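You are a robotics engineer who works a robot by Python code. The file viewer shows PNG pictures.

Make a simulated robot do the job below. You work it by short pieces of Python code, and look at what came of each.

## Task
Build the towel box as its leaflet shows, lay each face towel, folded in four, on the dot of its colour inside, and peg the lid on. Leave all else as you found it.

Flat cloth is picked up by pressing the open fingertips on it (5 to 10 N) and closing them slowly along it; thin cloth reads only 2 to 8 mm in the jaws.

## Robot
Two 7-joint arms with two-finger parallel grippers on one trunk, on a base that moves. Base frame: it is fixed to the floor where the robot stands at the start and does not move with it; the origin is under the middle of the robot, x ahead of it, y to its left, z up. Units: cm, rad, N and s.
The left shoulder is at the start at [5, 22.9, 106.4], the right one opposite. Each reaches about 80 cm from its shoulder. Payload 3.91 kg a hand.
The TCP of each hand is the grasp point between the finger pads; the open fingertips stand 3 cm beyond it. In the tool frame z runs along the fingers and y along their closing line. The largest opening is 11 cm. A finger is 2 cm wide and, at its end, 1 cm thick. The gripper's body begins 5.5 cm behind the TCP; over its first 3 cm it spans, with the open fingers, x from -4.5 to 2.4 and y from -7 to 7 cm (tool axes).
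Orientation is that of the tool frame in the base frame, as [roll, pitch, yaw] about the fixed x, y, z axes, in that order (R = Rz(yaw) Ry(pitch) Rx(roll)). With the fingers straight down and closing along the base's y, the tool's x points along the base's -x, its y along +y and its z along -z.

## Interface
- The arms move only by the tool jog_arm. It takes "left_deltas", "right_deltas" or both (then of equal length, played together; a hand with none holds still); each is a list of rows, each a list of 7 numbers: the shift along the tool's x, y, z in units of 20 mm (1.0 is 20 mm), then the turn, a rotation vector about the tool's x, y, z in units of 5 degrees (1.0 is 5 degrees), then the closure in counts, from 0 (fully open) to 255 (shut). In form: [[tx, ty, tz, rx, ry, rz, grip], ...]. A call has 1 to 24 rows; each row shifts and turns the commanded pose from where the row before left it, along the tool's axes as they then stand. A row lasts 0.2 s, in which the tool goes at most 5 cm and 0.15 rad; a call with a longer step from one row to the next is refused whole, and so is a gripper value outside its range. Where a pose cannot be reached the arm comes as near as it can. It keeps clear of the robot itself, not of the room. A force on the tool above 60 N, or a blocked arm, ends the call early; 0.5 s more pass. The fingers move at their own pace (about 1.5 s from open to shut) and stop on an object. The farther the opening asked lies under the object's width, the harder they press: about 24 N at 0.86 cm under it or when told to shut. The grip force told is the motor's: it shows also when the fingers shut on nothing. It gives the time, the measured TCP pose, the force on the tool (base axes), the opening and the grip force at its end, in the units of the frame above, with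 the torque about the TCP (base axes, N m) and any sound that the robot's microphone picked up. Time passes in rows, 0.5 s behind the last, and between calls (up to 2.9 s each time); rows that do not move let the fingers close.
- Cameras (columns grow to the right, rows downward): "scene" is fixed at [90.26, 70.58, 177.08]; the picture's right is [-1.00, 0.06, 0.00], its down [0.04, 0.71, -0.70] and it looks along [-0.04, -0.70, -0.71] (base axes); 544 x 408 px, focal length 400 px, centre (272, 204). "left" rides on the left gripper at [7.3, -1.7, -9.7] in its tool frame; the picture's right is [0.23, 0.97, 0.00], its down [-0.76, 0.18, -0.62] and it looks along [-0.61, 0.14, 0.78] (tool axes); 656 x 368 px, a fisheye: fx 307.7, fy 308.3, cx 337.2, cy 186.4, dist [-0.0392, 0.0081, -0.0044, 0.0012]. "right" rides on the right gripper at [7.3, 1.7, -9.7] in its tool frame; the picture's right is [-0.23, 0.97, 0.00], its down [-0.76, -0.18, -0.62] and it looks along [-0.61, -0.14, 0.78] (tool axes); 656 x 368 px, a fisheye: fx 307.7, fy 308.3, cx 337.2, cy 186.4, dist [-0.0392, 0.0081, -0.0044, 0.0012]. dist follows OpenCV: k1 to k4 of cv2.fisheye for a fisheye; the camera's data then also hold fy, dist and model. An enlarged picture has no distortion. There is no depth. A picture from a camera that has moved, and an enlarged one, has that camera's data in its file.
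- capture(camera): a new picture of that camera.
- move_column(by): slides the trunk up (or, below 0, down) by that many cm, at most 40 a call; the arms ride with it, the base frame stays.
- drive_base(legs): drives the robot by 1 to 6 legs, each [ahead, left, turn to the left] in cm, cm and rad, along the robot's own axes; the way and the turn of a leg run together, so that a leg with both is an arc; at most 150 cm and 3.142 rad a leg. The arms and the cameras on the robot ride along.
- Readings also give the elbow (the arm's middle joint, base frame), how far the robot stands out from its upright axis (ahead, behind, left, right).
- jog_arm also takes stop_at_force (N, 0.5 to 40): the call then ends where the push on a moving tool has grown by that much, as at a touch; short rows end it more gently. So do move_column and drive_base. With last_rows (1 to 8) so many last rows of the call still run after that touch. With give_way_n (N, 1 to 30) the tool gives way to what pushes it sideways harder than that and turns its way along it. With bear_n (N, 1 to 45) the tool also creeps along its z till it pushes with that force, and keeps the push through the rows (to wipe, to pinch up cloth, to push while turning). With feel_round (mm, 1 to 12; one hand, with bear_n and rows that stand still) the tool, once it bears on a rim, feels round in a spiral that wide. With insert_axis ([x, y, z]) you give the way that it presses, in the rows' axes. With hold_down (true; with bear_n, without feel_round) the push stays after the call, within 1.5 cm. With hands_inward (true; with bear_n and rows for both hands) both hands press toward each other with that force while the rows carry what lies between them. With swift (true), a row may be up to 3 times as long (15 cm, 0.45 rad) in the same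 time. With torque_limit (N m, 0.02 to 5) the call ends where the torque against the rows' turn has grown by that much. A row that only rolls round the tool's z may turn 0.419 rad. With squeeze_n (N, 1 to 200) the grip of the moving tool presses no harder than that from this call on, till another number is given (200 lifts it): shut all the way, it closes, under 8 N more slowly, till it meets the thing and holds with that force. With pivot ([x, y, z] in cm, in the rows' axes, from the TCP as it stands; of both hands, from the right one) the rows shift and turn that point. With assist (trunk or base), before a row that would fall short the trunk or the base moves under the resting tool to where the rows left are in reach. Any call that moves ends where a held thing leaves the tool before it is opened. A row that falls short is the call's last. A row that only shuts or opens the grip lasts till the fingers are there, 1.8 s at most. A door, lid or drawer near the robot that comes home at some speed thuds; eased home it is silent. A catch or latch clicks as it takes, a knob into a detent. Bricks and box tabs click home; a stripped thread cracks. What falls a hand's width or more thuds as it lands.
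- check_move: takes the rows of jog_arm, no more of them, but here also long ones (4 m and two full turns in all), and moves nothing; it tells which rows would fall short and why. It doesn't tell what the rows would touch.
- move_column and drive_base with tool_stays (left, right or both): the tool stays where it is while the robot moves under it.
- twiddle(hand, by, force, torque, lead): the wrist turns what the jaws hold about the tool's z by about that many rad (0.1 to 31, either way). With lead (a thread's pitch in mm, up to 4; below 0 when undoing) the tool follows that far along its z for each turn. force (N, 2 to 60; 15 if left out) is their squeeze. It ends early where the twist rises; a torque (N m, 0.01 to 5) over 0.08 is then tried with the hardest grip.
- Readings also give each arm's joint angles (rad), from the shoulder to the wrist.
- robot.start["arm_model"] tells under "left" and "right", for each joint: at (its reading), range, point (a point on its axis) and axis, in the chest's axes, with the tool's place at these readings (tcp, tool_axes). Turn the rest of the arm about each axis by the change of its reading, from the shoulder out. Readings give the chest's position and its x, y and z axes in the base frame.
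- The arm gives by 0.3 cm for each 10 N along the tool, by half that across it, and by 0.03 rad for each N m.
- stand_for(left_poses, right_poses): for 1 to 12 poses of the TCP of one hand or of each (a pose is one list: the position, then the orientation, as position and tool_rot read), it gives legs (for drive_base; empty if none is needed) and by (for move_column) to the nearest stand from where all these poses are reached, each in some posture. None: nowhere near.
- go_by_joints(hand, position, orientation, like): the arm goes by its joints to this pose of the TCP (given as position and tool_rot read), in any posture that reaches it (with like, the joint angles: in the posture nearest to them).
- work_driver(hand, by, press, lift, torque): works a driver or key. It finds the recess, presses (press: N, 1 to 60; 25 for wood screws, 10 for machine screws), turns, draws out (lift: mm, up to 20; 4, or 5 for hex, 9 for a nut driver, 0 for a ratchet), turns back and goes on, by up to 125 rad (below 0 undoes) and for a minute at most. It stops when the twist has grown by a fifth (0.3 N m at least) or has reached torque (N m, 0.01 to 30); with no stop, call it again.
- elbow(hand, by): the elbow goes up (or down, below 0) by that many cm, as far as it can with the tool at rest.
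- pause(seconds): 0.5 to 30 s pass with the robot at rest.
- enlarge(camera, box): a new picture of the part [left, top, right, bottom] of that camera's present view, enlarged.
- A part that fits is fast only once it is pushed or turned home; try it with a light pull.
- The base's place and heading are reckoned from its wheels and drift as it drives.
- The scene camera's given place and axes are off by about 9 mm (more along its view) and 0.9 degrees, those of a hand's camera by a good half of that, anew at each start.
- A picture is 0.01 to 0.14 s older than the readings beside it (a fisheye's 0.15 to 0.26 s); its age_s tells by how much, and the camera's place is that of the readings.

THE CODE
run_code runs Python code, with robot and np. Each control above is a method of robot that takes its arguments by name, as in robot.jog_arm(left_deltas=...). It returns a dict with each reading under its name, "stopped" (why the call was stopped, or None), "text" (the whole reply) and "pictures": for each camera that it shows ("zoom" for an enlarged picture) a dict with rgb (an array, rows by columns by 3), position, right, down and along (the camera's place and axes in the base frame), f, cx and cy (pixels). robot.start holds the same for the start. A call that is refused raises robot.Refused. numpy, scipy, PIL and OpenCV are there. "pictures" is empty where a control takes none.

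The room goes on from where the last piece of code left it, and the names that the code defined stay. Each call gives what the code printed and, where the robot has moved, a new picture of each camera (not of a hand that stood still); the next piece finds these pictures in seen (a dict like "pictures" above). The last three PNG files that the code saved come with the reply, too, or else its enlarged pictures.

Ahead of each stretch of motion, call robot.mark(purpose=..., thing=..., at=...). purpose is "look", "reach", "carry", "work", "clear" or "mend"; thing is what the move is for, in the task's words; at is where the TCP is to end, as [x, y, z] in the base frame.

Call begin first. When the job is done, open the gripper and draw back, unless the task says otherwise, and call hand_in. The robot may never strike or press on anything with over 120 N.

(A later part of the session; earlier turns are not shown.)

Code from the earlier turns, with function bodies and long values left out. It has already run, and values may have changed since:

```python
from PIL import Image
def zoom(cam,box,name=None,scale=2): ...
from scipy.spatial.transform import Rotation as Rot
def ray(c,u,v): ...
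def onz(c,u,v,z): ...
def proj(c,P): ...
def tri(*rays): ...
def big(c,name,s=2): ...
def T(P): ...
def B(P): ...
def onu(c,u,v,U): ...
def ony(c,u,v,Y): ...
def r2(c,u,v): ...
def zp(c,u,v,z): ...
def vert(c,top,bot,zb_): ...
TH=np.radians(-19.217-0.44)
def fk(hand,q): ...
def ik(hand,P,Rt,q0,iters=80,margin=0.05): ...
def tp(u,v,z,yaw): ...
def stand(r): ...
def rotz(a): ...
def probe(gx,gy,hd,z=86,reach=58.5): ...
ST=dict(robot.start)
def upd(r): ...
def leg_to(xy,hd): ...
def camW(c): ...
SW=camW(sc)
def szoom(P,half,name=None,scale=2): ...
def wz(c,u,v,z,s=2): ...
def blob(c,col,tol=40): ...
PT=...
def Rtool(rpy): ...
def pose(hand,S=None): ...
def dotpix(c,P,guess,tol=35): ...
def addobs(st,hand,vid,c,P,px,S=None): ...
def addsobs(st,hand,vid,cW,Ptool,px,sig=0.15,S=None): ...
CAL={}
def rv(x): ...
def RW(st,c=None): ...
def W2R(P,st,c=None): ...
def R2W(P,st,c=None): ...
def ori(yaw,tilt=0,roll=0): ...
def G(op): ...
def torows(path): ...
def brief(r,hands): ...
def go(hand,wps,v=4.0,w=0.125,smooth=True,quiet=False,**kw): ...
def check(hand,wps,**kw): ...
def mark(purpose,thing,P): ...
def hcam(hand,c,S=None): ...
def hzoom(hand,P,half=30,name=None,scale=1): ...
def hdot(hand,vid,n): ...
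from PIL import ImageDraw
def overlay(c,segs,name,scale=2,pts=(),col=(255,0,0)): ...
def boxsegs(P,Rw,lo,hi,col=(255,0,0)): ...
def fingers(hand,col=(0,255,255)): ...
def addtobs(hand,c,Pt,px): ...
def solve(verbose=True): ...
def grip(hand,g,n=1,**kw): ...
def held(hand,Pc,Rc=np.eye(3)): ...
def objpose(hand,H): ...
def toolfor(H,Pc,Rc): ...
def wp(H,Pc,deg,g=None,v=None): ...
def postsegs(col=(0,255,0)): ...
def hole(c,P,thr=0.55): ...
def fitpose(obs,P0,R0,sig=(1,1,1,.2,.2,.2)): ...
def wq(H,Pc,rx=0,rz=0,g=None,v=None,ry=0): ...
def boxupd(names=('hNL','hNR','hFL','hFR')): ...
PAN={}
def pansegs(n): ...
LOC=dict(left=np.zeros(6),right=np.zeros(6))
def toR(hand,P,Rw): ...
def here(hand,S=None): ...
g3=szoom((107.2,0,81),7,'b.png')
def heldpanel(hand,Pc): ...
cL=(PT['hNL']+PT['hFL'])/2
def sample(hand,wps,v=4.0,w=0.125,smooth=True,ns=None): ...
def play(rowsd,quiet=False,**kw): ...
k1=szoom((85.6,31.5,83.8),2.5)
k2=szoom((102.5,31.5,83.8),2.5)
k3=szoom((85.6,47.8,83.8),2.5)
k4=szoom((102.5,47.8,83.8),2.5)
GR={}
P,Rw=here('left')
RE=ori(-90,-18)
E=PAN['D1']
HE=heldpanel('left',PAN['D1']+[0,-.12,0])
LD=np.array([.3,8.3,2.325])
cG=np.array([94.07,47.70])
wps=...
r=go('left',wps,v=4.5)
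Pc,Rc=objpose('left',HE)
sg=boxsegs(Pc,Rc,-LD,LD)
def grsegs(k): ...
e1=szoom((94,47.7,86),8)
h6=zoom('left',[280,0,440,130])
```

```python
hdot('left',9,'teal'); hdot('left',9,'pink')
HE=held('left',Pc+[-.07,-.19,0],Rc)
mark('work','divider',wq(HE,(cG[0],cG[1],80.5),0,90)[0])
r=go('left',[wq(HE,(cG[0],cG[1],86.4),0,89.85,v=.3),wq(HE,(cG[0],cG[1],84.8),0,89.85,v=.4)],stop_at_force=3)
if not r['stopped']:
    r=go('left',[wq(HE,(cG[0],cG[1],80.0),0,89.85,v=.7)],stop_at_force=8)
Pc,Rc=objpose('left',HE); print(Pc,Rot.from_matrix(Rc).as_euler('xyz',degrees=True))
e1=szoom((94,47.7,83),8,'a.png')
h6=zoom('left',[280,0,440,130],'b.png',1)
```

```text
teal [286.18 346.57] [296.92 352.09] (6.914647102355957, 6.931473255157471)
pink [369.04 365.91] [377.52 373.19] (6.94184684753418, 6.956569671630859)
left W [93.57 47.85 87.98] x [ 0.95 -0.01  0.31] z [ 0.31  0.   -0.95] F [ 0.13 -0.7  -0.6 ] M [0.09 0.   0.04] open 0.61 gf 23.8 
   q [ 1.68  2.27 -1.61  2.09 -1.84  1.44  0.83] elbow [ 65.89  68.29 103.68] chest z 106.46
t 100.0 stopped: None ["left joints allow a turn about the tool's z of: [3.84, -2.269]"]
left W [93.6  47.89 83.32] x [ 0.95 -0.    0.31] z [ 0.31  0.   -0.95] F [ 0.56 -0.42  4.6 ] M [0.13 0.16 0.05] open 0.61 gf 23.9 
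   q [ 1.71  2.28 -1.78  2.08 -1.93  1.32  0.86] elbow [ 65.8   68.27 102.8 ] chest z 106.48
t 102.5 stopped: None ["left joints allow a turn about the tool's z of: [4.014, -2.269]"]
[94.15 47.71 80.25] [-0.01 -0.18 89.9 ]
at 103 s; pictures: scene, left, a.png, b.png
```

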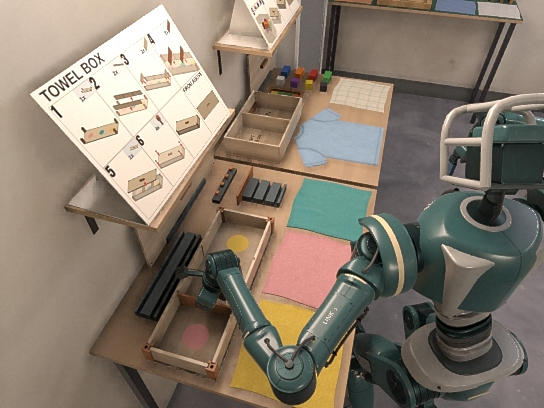

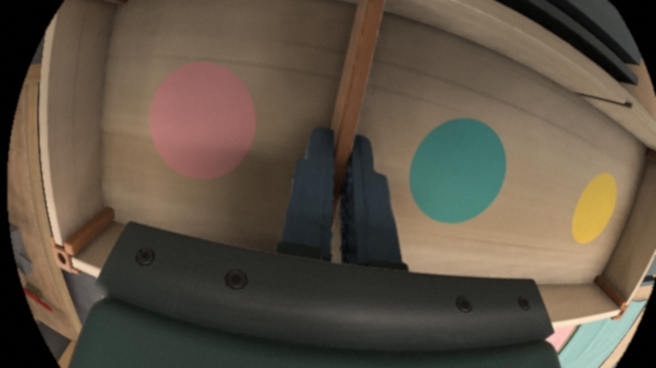

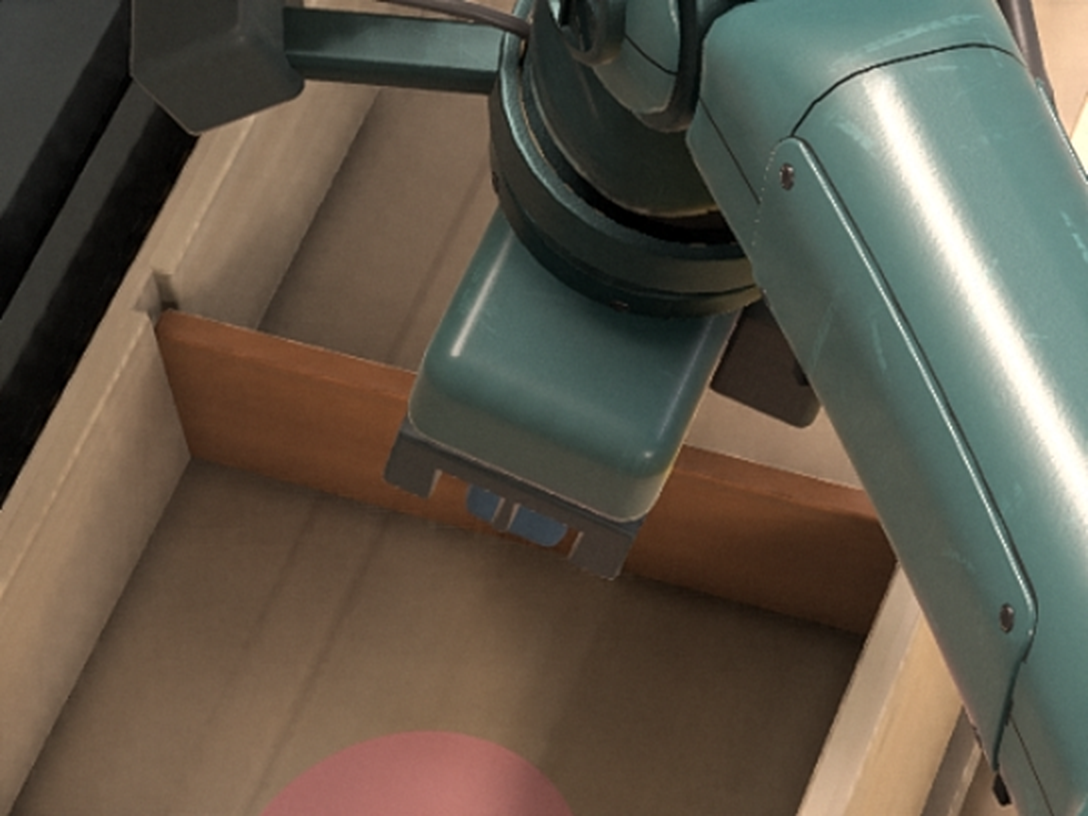

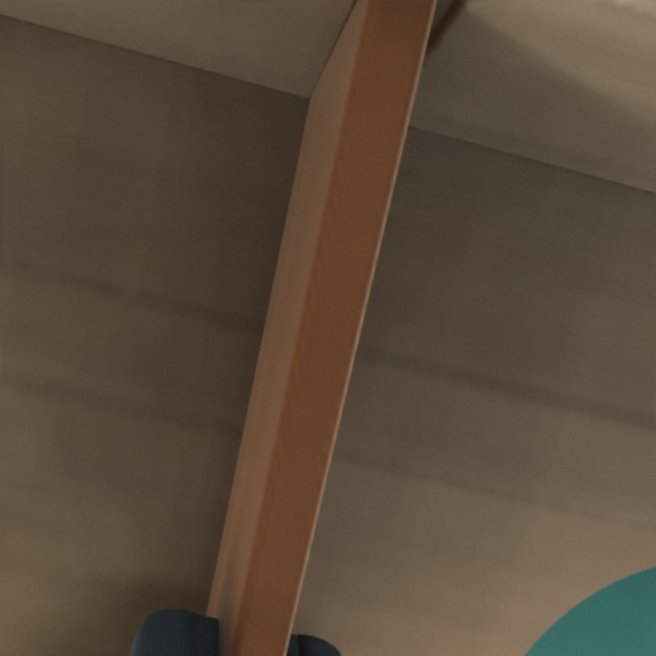

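```python
P,Rw=here('left'); RE=ori(-90,-22); E=PAN['D2']
mark('clear','divider',P+[0,0,4])
grip('left',G(2.6),quiet=True)
wps=[(P+[-.5,0,4.8],Rw,None,2.5),((96,25,89),ori(-45,-20),None),((E[0],E[1]+3,88),ori(-88,-22),None),((E[0],E[1]+.6,87.0),RE,None,2)]
check('left',wps,v=4.5)
mark('reach','second divider',(E[0],E[1]+.6,83.3))
r=go('left',wps,v=4.5)
h6=zoom('left',[240,0,440,260]); overlay(hcam('left',h6),pansegs('D2')+fingers('left'),'a.png')
hp=zoom('left',[170,0,290,250],'b.png',2); hpW=hcam('left',hp)
hl=zoom('left',[60,230,160,340],'c.png',1); hlW=hcam('left',hl)
```

```text
20 rows; every row is in reach
left W [99.74 -0.16 86.93] x [-0.   -0.93  0.38] z [-0.   -0.38 -0.93] F [1.2  0.52 0.3 ] M [-0.04  0.15 -0.05] open 2.61 gf 0.1 
   q [ 1.55  0.87 -1.6   0.99 -1.38  1.19 -0.48] elbow [ 84.96  33.08 105.65] chest z 106.75
t 107.9 stopped: None ["left joints allow a turn about the tool's z of: [2.443, -3.491]"]
at 108 s; pictures: scene, left, a.png, b.png, c.png
```

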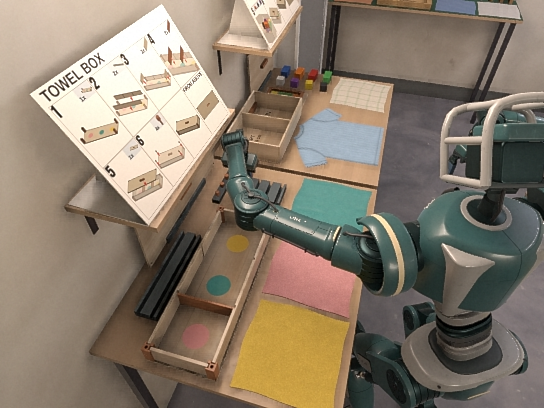

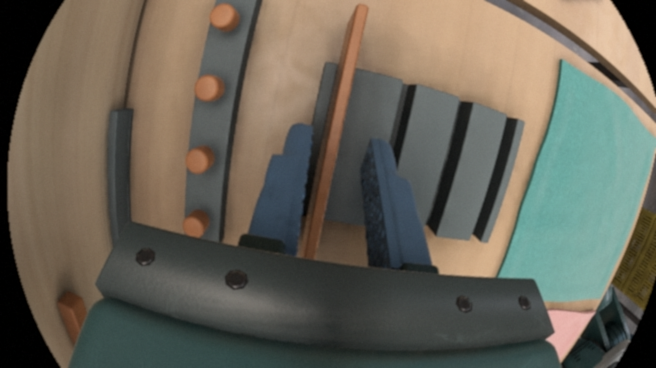

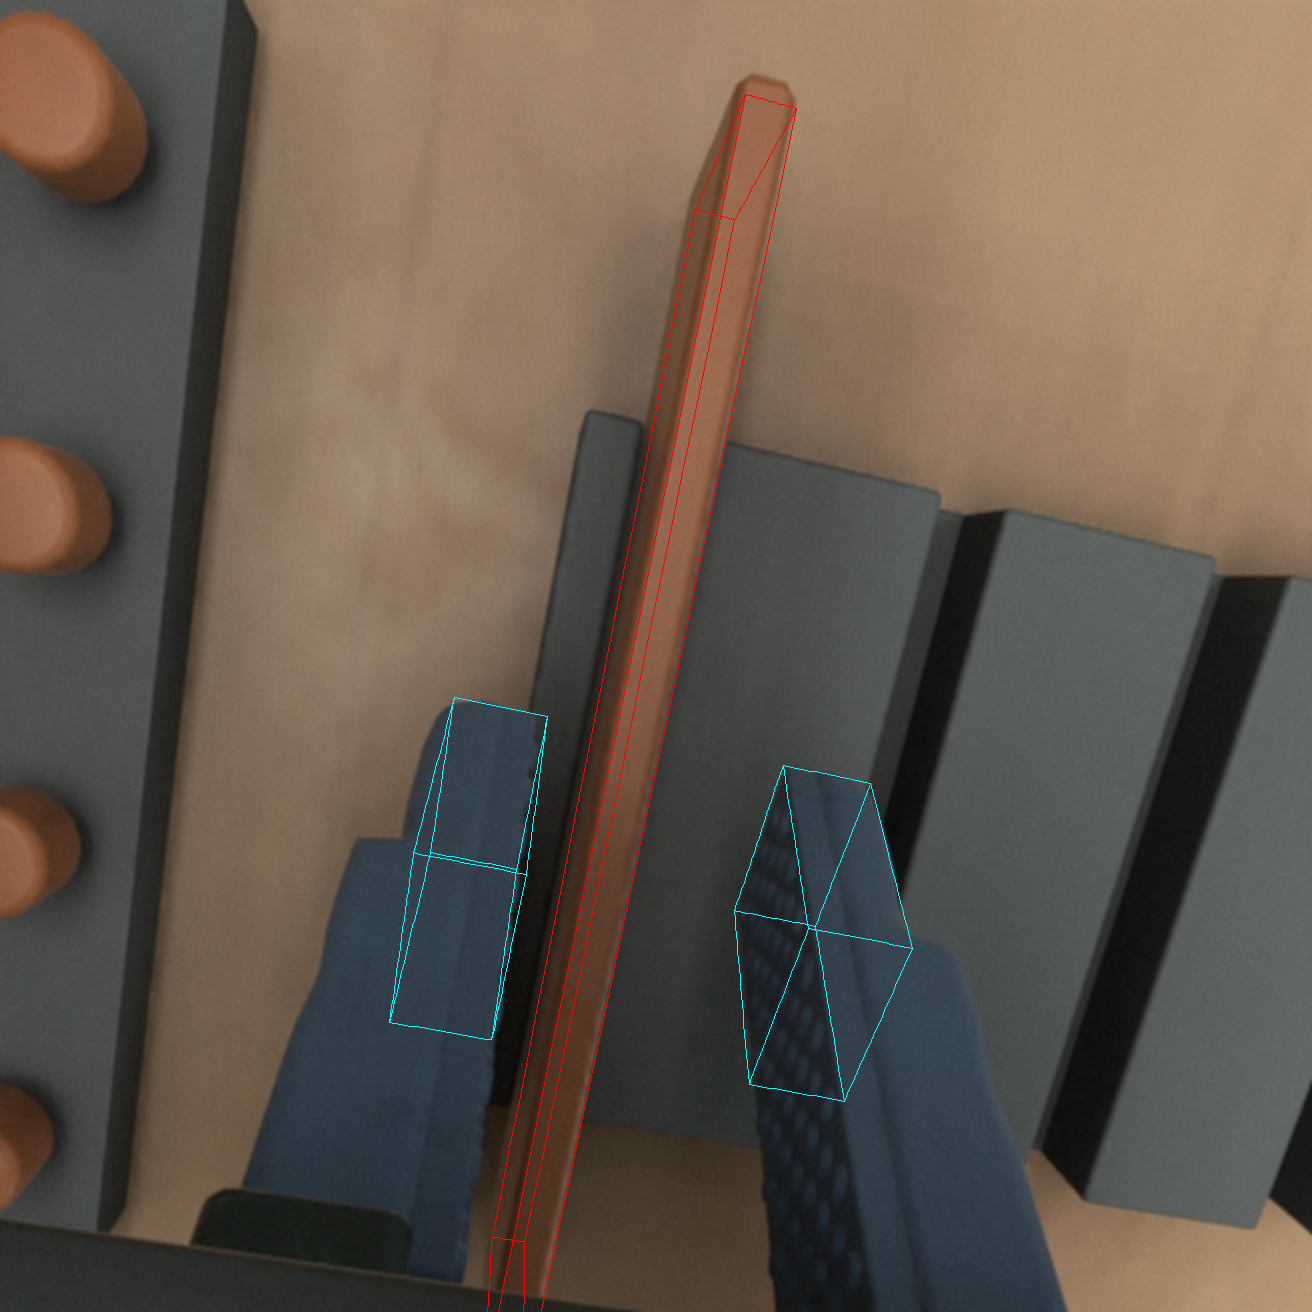

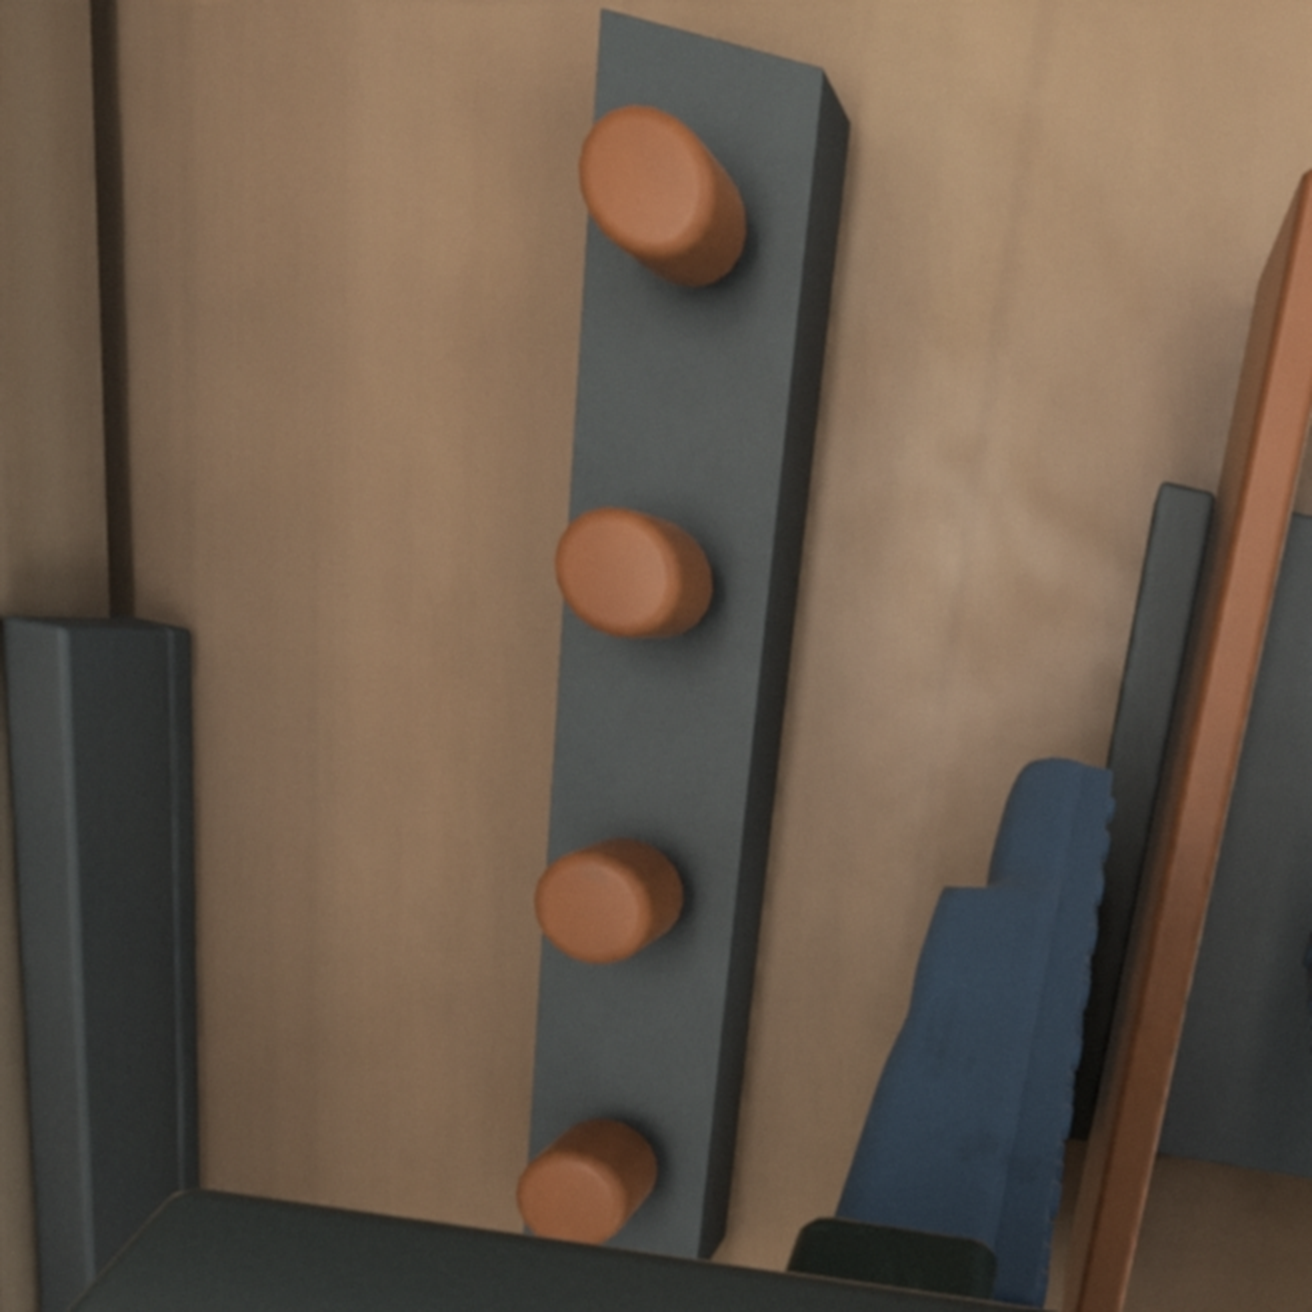

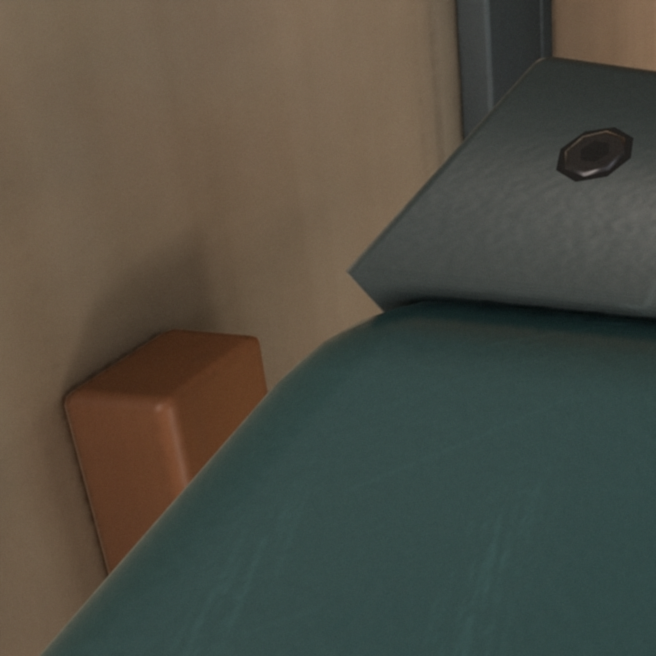

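```python
PEG=[]
for a,b in zip([(642,180),(615,571),(591,905),(573,1198)],[(665,136),(576,291),(484,455),(388,627)]):
    P,e=tri(r2(hpW,*a),r2(g3,*b)); PEG.append(P); print(P,np.round(e,2))
r=go('left',[((E[0]+.03,E[1]+.6,83.3),RE,None)],v=1.5,stop_at_force=6)
assert not r['stopped']
r=grip('left',255)
HE=heldpanel('left',PAN['D2']+[0,-.1,0])
cG=np.array([94.07,31.6])
mark('carry','second divider',wq(HE,(cG[0],cG[1],80.5),0,90)[0])
wps=[wq(HE,E+[0,-.1,2.5],v=1.5),wq(HE,E+[-.5,0,7.3],v=2.5),wq(HE,(95.5,17,88),0,55),wq(HE,(94.1,30,87.5),0,90),wq(HE,(cG[0],cG[1]+.1,86.6),0,90,v=1.5)]
check('left',wps,v=4.5)
r=go('left',wps,v=4.5)
Pc,Rc=objpose('left',HE); print(Pc,Rot.from_matrix(Rc).as_euler('xyz',degrees=True))
sg=boxsegs(Pc,Rc,-LD,LD)
e1=szoom((94,31.6,86),8); overlay(e1,sg+grsegs('1'),'a.png')
h6=zoom('left',[280,0,440,130]); overlay(hcam('left',h6),sg+grsegs('1'),'b.png')
```

```text
[107.91  -7.71  80.82] [0.1 0.1]
[107.85  -3.12  80.97] [0.08 0.08]
[107.83   1.39  81.  ] [0.08 0.08]
[107.78   5.92  81.02] [0.06 0.06]
left W [99.79 -0.17 83.24] x [-0.   -0.93  0.38] z [-0.   -0.38 -0.93] F [1.04 0.36 0.3 ] M [-0.03  0.13 -0.04] open 2.61 gf 0.0 
   q [ 1.48  0.85 -1.6   0.96 -1.38  1.12 -0.5 ] elbow [ 84.87  32.82 104.16] chest z 106.74
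t 109.9 stopped: None ["left joints allow a turn about the tool's z of: [2.443, -3.491]"]
left W [99.81 -0.18 83.26] x [-0.   -0.93  0.37] z [-0.   -0.37 -0.93] F [1.01 0.45 0.3 ] M [-0.05  0.13 -0.04] open 0.61 gf 24.1 
   q [ 1.48  0.85 -1.6   0.95 -1.38  1.13 -0.5 ] elbow [ 84.82  32.61 104.16] chest z 106.74
t 110.6 stopped: None ["left joints allow a turn about the tool's z of: [2.443, -3.491]"]
21 rows; every row is in reach
left W [93.42 31.71 89.77] x [ 0.93 -0.01  0.38] z [ 0.38  0.   -0.93] F [-0.06 -0.76 -0.6 ] M [ 0.09 -0.02  0.05] open 0.61 gf 24.4 
   q [ 1.84  1.81 -1.75  2.15 -1.95  1.59  1.32] elbow [ 77.66  60.14 104.15] chest z 106.56
t 115.3 stopped: None ["left joints allow a turn about the tool's z of: [4.363, -1.571]"]
[94.12 31.71 86.7 ] [-0.3  -0.17 89.71]
at 115 s; pictures: scene, left, a.png, b.png
```

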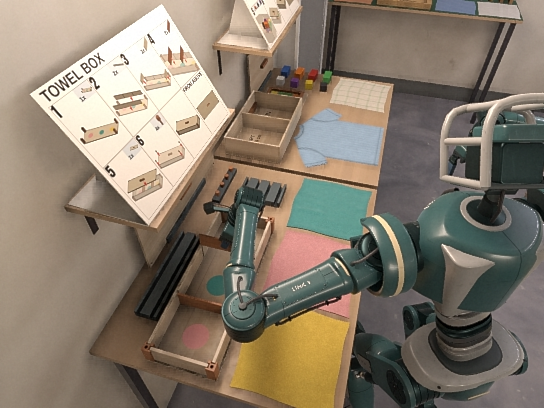

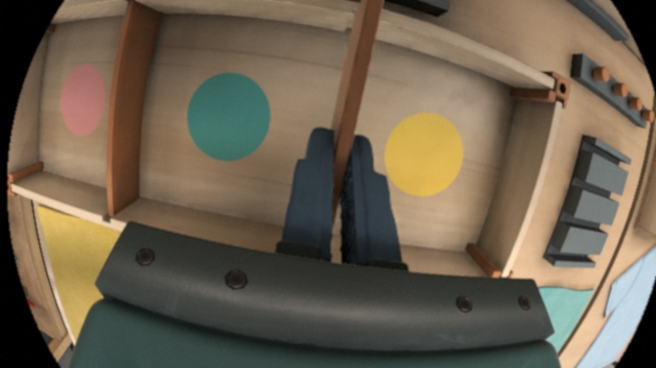

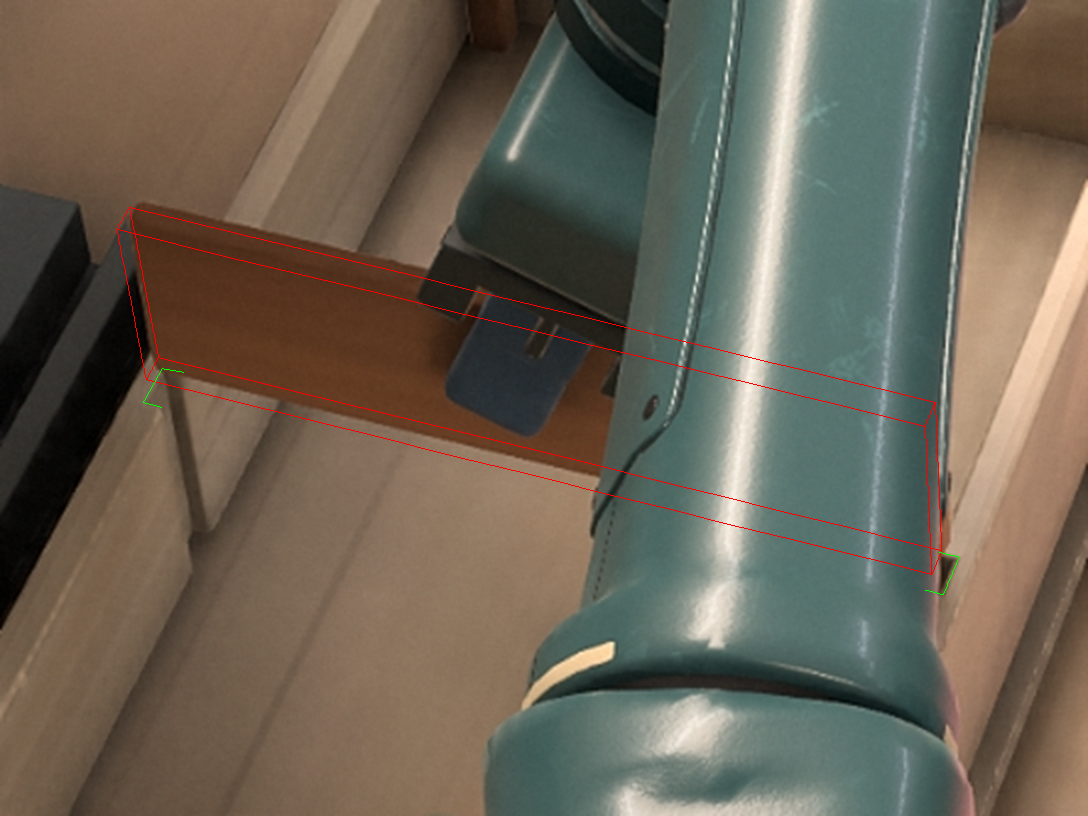

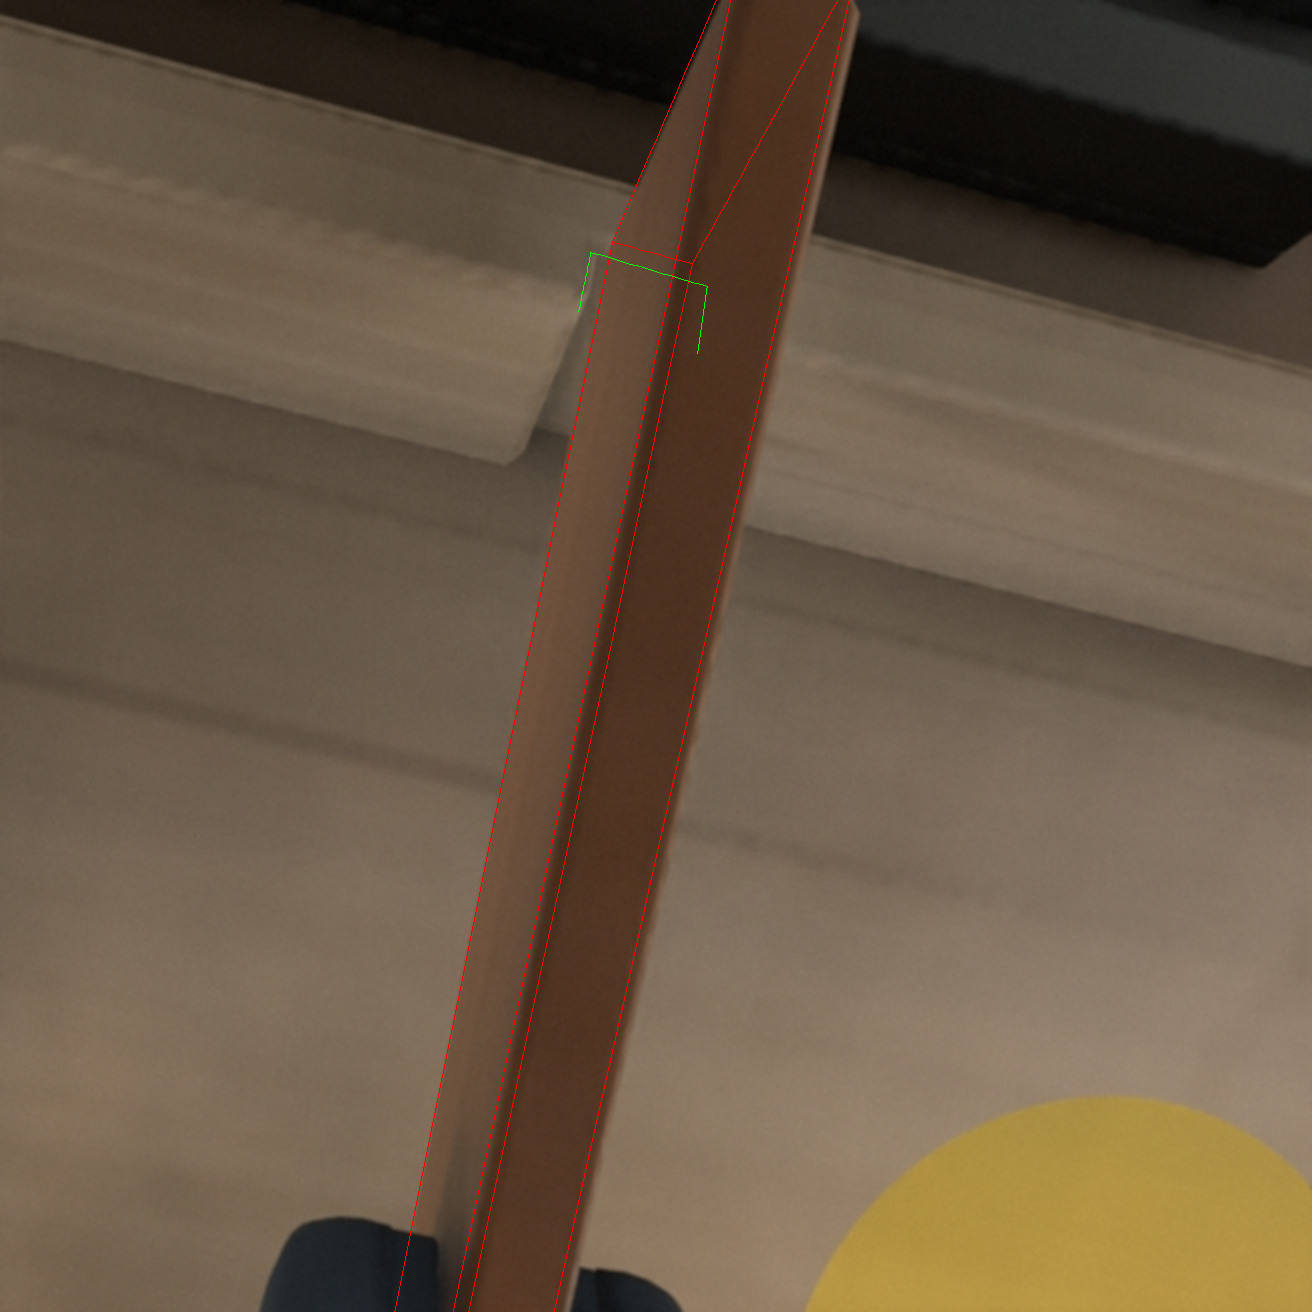

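```python
hdot('left',10,'teal'); hdot('left',10,'yel')
HE=held('left',Pc+[-.07,-.12,0],rotz(np.radians(.3))@Rc)
mark('work','second divider',wq(HE,(cG[0],cG[1],80.5),0,90)[0])
r=go('left',[wq(HE,(cG[0],cG[1],84.8),0,90,v=.4)],stop_at_force=3)
if not r['stopped']:
    r=go('left',[wq(HE,(cG[0],cG[1],80.0),0,90,v=.7)],stop_at_force=8)
Pc,Rc=objpose('left',HE); print(Pc,Rot.from_matrix(Rc).as_euler('xyz',degrees=True))
e1=szoom((94,40,83),16,'a.png')
```

```text
teal [372.19 360.9 ] [377.32 367.7 ] (6.927593231201172, 6.934950828552246)
yel [296.9  342.29] [297.2  348.21] (6.962038993835449, 6.970602035522461)
left W [93.49 31.71 87.89] x [ 0.93 -0.01  0.37] z [ 0.37 -0.   -0.93] F [ 0.29 -0.85 -0.7 ] M [ 0.09 -0.    0.05] open 0.61 gf 24.1 
   q [ 1.8   1.81 -1.78  2.14 -1.97  1.53  1.33] elbow [ 77.64  60.25 104.25] chest z 106.56
t 117.0 stopped: None ["left joints allow a turn about the tool's z of: [4.363, -1.571]"]
left W [93.48 31.66 83.36] x [ 0.93 -0.01  0.37] z [ 0.37  0.   -0.93] F [ 0.26 -0.76  0.3 ] M [ 0.08 -0.01  0.04] open 0.61 gf 24.1 
   q [ 1.72  1.8  -1.87  2.13 -2.05  1.39  1.4 ] elbow [ 77.77  60.08 104.54] chest z 106.55
t 120.2 stopped: stopped in row 9 (left hand): the force on the tool changed by as much as was asked; the commanded pose now lies on the row's line, as far along as the tool got ["left joints allow a turn about the tool's z of: [4.363, -1.571]", "stopped in row 9 (left hand): the force on the tool changed by as much as was asked; the commanded pose now lies on the row's line, as far along as the tool got"]
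[94.08 31.54 80.28] [ 0.22 -0.12 90.04]
at 120 s; pictures: scene, left, a.png
```

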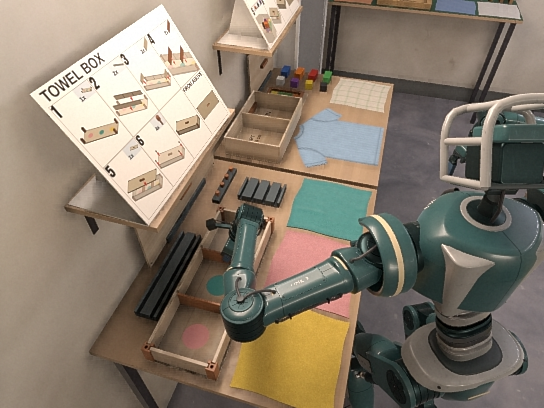

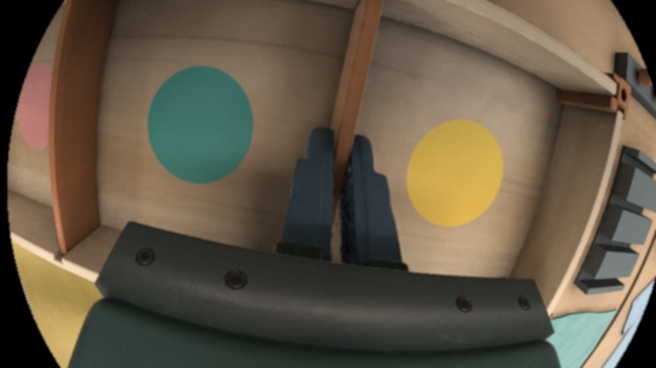

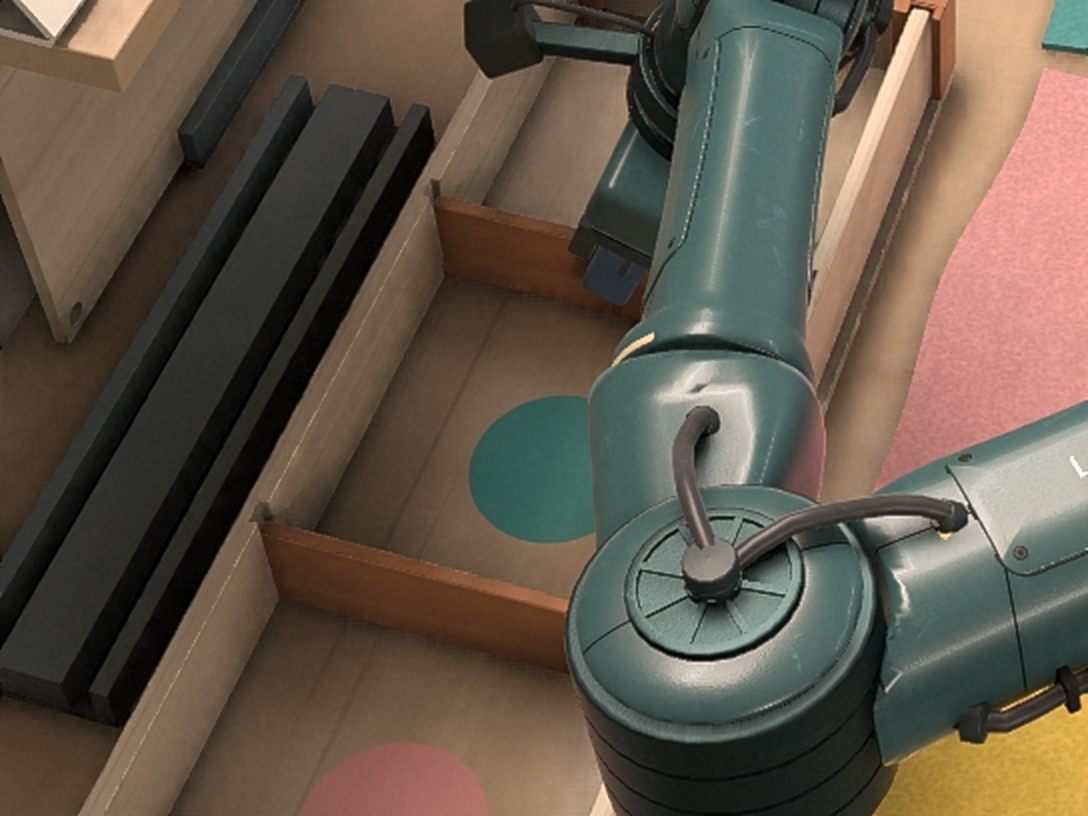

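```python
P,Rw=here('left')
mark('clear','second divider',P+[-4,0,9])
grip('left',G(2.6),quiet=True)
r=go('left',[(P+[-.7,0,4.8],Rw,None,2.5),(P+[-6,0,9],ori(-15,-15),G(3.5))])
print('pelvis',wz(SW,403,350,72,1),wz(SW,403,350,78,1))
tgt=W2R([38.5,26,0],1)[:2]; hd=TH+CAL['st'][1][2]
lg=leg_to(tgt,hd); print(lg)
P,_=here('left'); x,y,h=ST['robot x, y, heading']; pl=rotz(-h)@(np.array(ST['left_position'])-[x,y,0])
robot.mark(purpose='reach',thing='pink face towel',at=[round(float(a),1) for a in np.r_[tgt,0]+rotz(hd)@pl])
r=upd(robot.drive_base(legs=[lg])); print(r['text'])
```

```text
left W [87.43 31.73 92.27] x [ 0.93 -0.25  0.27] z [ 0.26 -0.07 -0.96] F [ 0.29 -0.54 -0.3 ] M [0.06 0.03 0.03] open 3.51 gf 0.0 
   q [ 1.84  1.87 -1.6   2.28 -1.73  1.69  1.13] elbow [ 76.36  61.5  103.73] chest z 106.43
t 122.5 stopped: None ["left joints allow a turn about the tool's z of: [4.014, -1.745]"]
pelvis [40.61 41.06 72.  ] [41.79 44.24 78.  ]
[7.794735533079691, -1.983398910364684, 1.0130305189266848]
clock: 125.5
left_position: [87.56, 46.69, 92.76]
left_tool_rot: [-3.138, -0.258, 0.422]
left_force: [0.3, -0.2, -0.4]
left_moment: [0.02, 0.03, 0.02]
left_opening: 3.51
left_grip_force: 0.1
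left_joint angles: [1.838, 1.873, -1.606, 2.281, -1.726, 1.688, 1.133]
left_elbow: [60.42, 63.1, 104.41]
right_position: [69.4, -21.47, 97.25]
right_tool_rot: [3.141, 0.005, 2.817]
right_force: [-0.1, 0.2, -0.2]
right_moment: [-0.03, 0.0, 0.0]
right_opening: 10.99
right_grip_force: 0.1
right_joint angles: [1.897, 1.121, -1.569, 2.229, -1.281, 1.714, -2.018]
right_elbow: [47.28, -41.29, 111.31]
trunk travel left (down, up): [-28.4, 21.9]
robot x, y, heading: [45.17, 12.53, -0.331]
stands out: [38.0, 30.0, 59.0, 56.0]
chest position: [45.06, 12.21, 106.42]
chest axes: [[0.9458, -0.3248, 0.0001], [0.3248, 0.9458, 0.0], [-0.0001, 0.0, 1.0]]
at 126 s; pictures: scene, right, left
```

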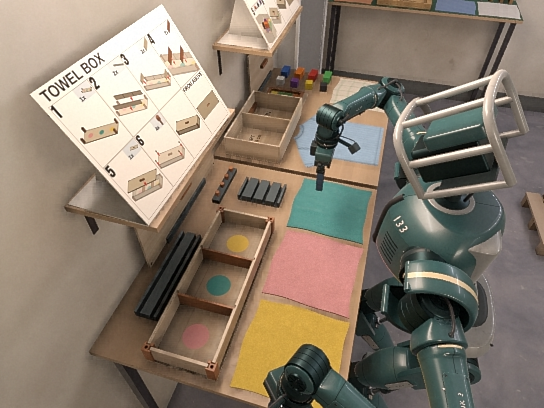

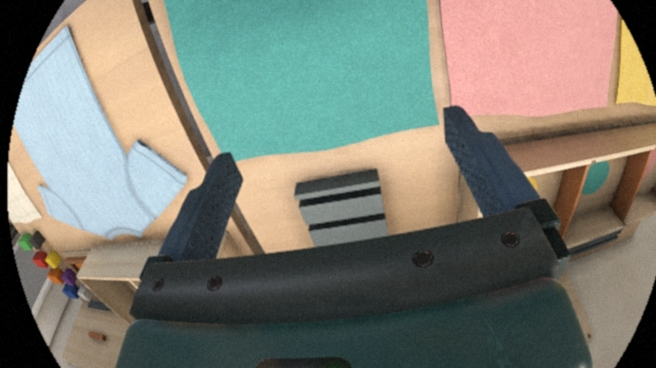

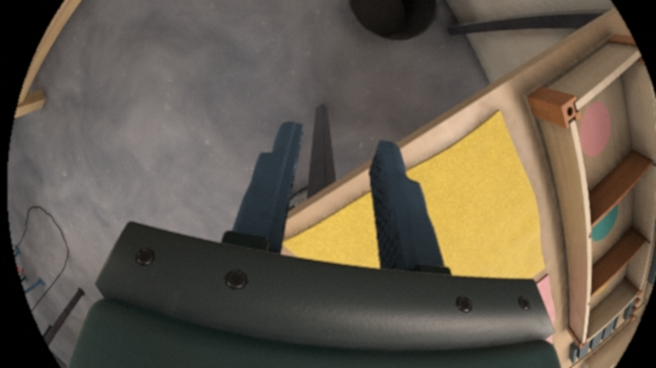

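```python
CAL['st'][2]=CAL['st'][1].copy(); STAND=2; LOC['left']=np.zeros(6); CMD={h:pose(h) for h in('left','right')}
boxupd()
def tiles(items,name,half=22):
    zs=[];ims=[]
    for hand,P in items:
        z=hzoom(hand,P,half); zs.append(z); im=Image.fromarray(z['rgb']).resize((400,400),Image.LANCZOS); d=ImageDraw.Draw(im)
        u,v=proj(hcam(hand,z),P)*400/656; d.line([(u-5,v),(u+5,v)],fill=(255,0,0)); d.line([(u,v-5),(u,v+5)],fill=(255,0,0)); ims.append(np.array(im))
    while len(ims)%3: ims.append(ims[0]*0)
    Image.fromarray(np.vstack([np.hstack(ims[i:i+3]) for i in range(0,len(ims),3)])).save(name); return zs
items=[('left',PT['hNL']),('left',PT['yelFL']),('left',PT['hNR']),('right',PT['tealFL']),('right',PT['tealFR']),('right',PT['yelFR'])]
zs=tiles(items,'a.png')
P,Rw=here('right'); s5=szoom(P,9); overlay(s5,fingers('right'),'b.png')
h8=zoom('right',[190,80,500,260]); overlay(hcam('right',h8),fingers('right'),'c.png')
```

```text
hNL [85.53 64.04 83.8 ] [0.87 0.88] True
hNR [85.54 15.38 83.8 ] [0.84 0.86] True
hFL [102.57  64.07  83.8 ] [0.82 0.85] True
hFR [102.56  15.42  83.8 ] [0.83 0.85] True
box {'yaw': np.float64(-0.0038421419425255297), 'c': array([94.05, 39.73, 83.8 ])}
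at 126 s; pictures: a.png, b.png, c.png
```

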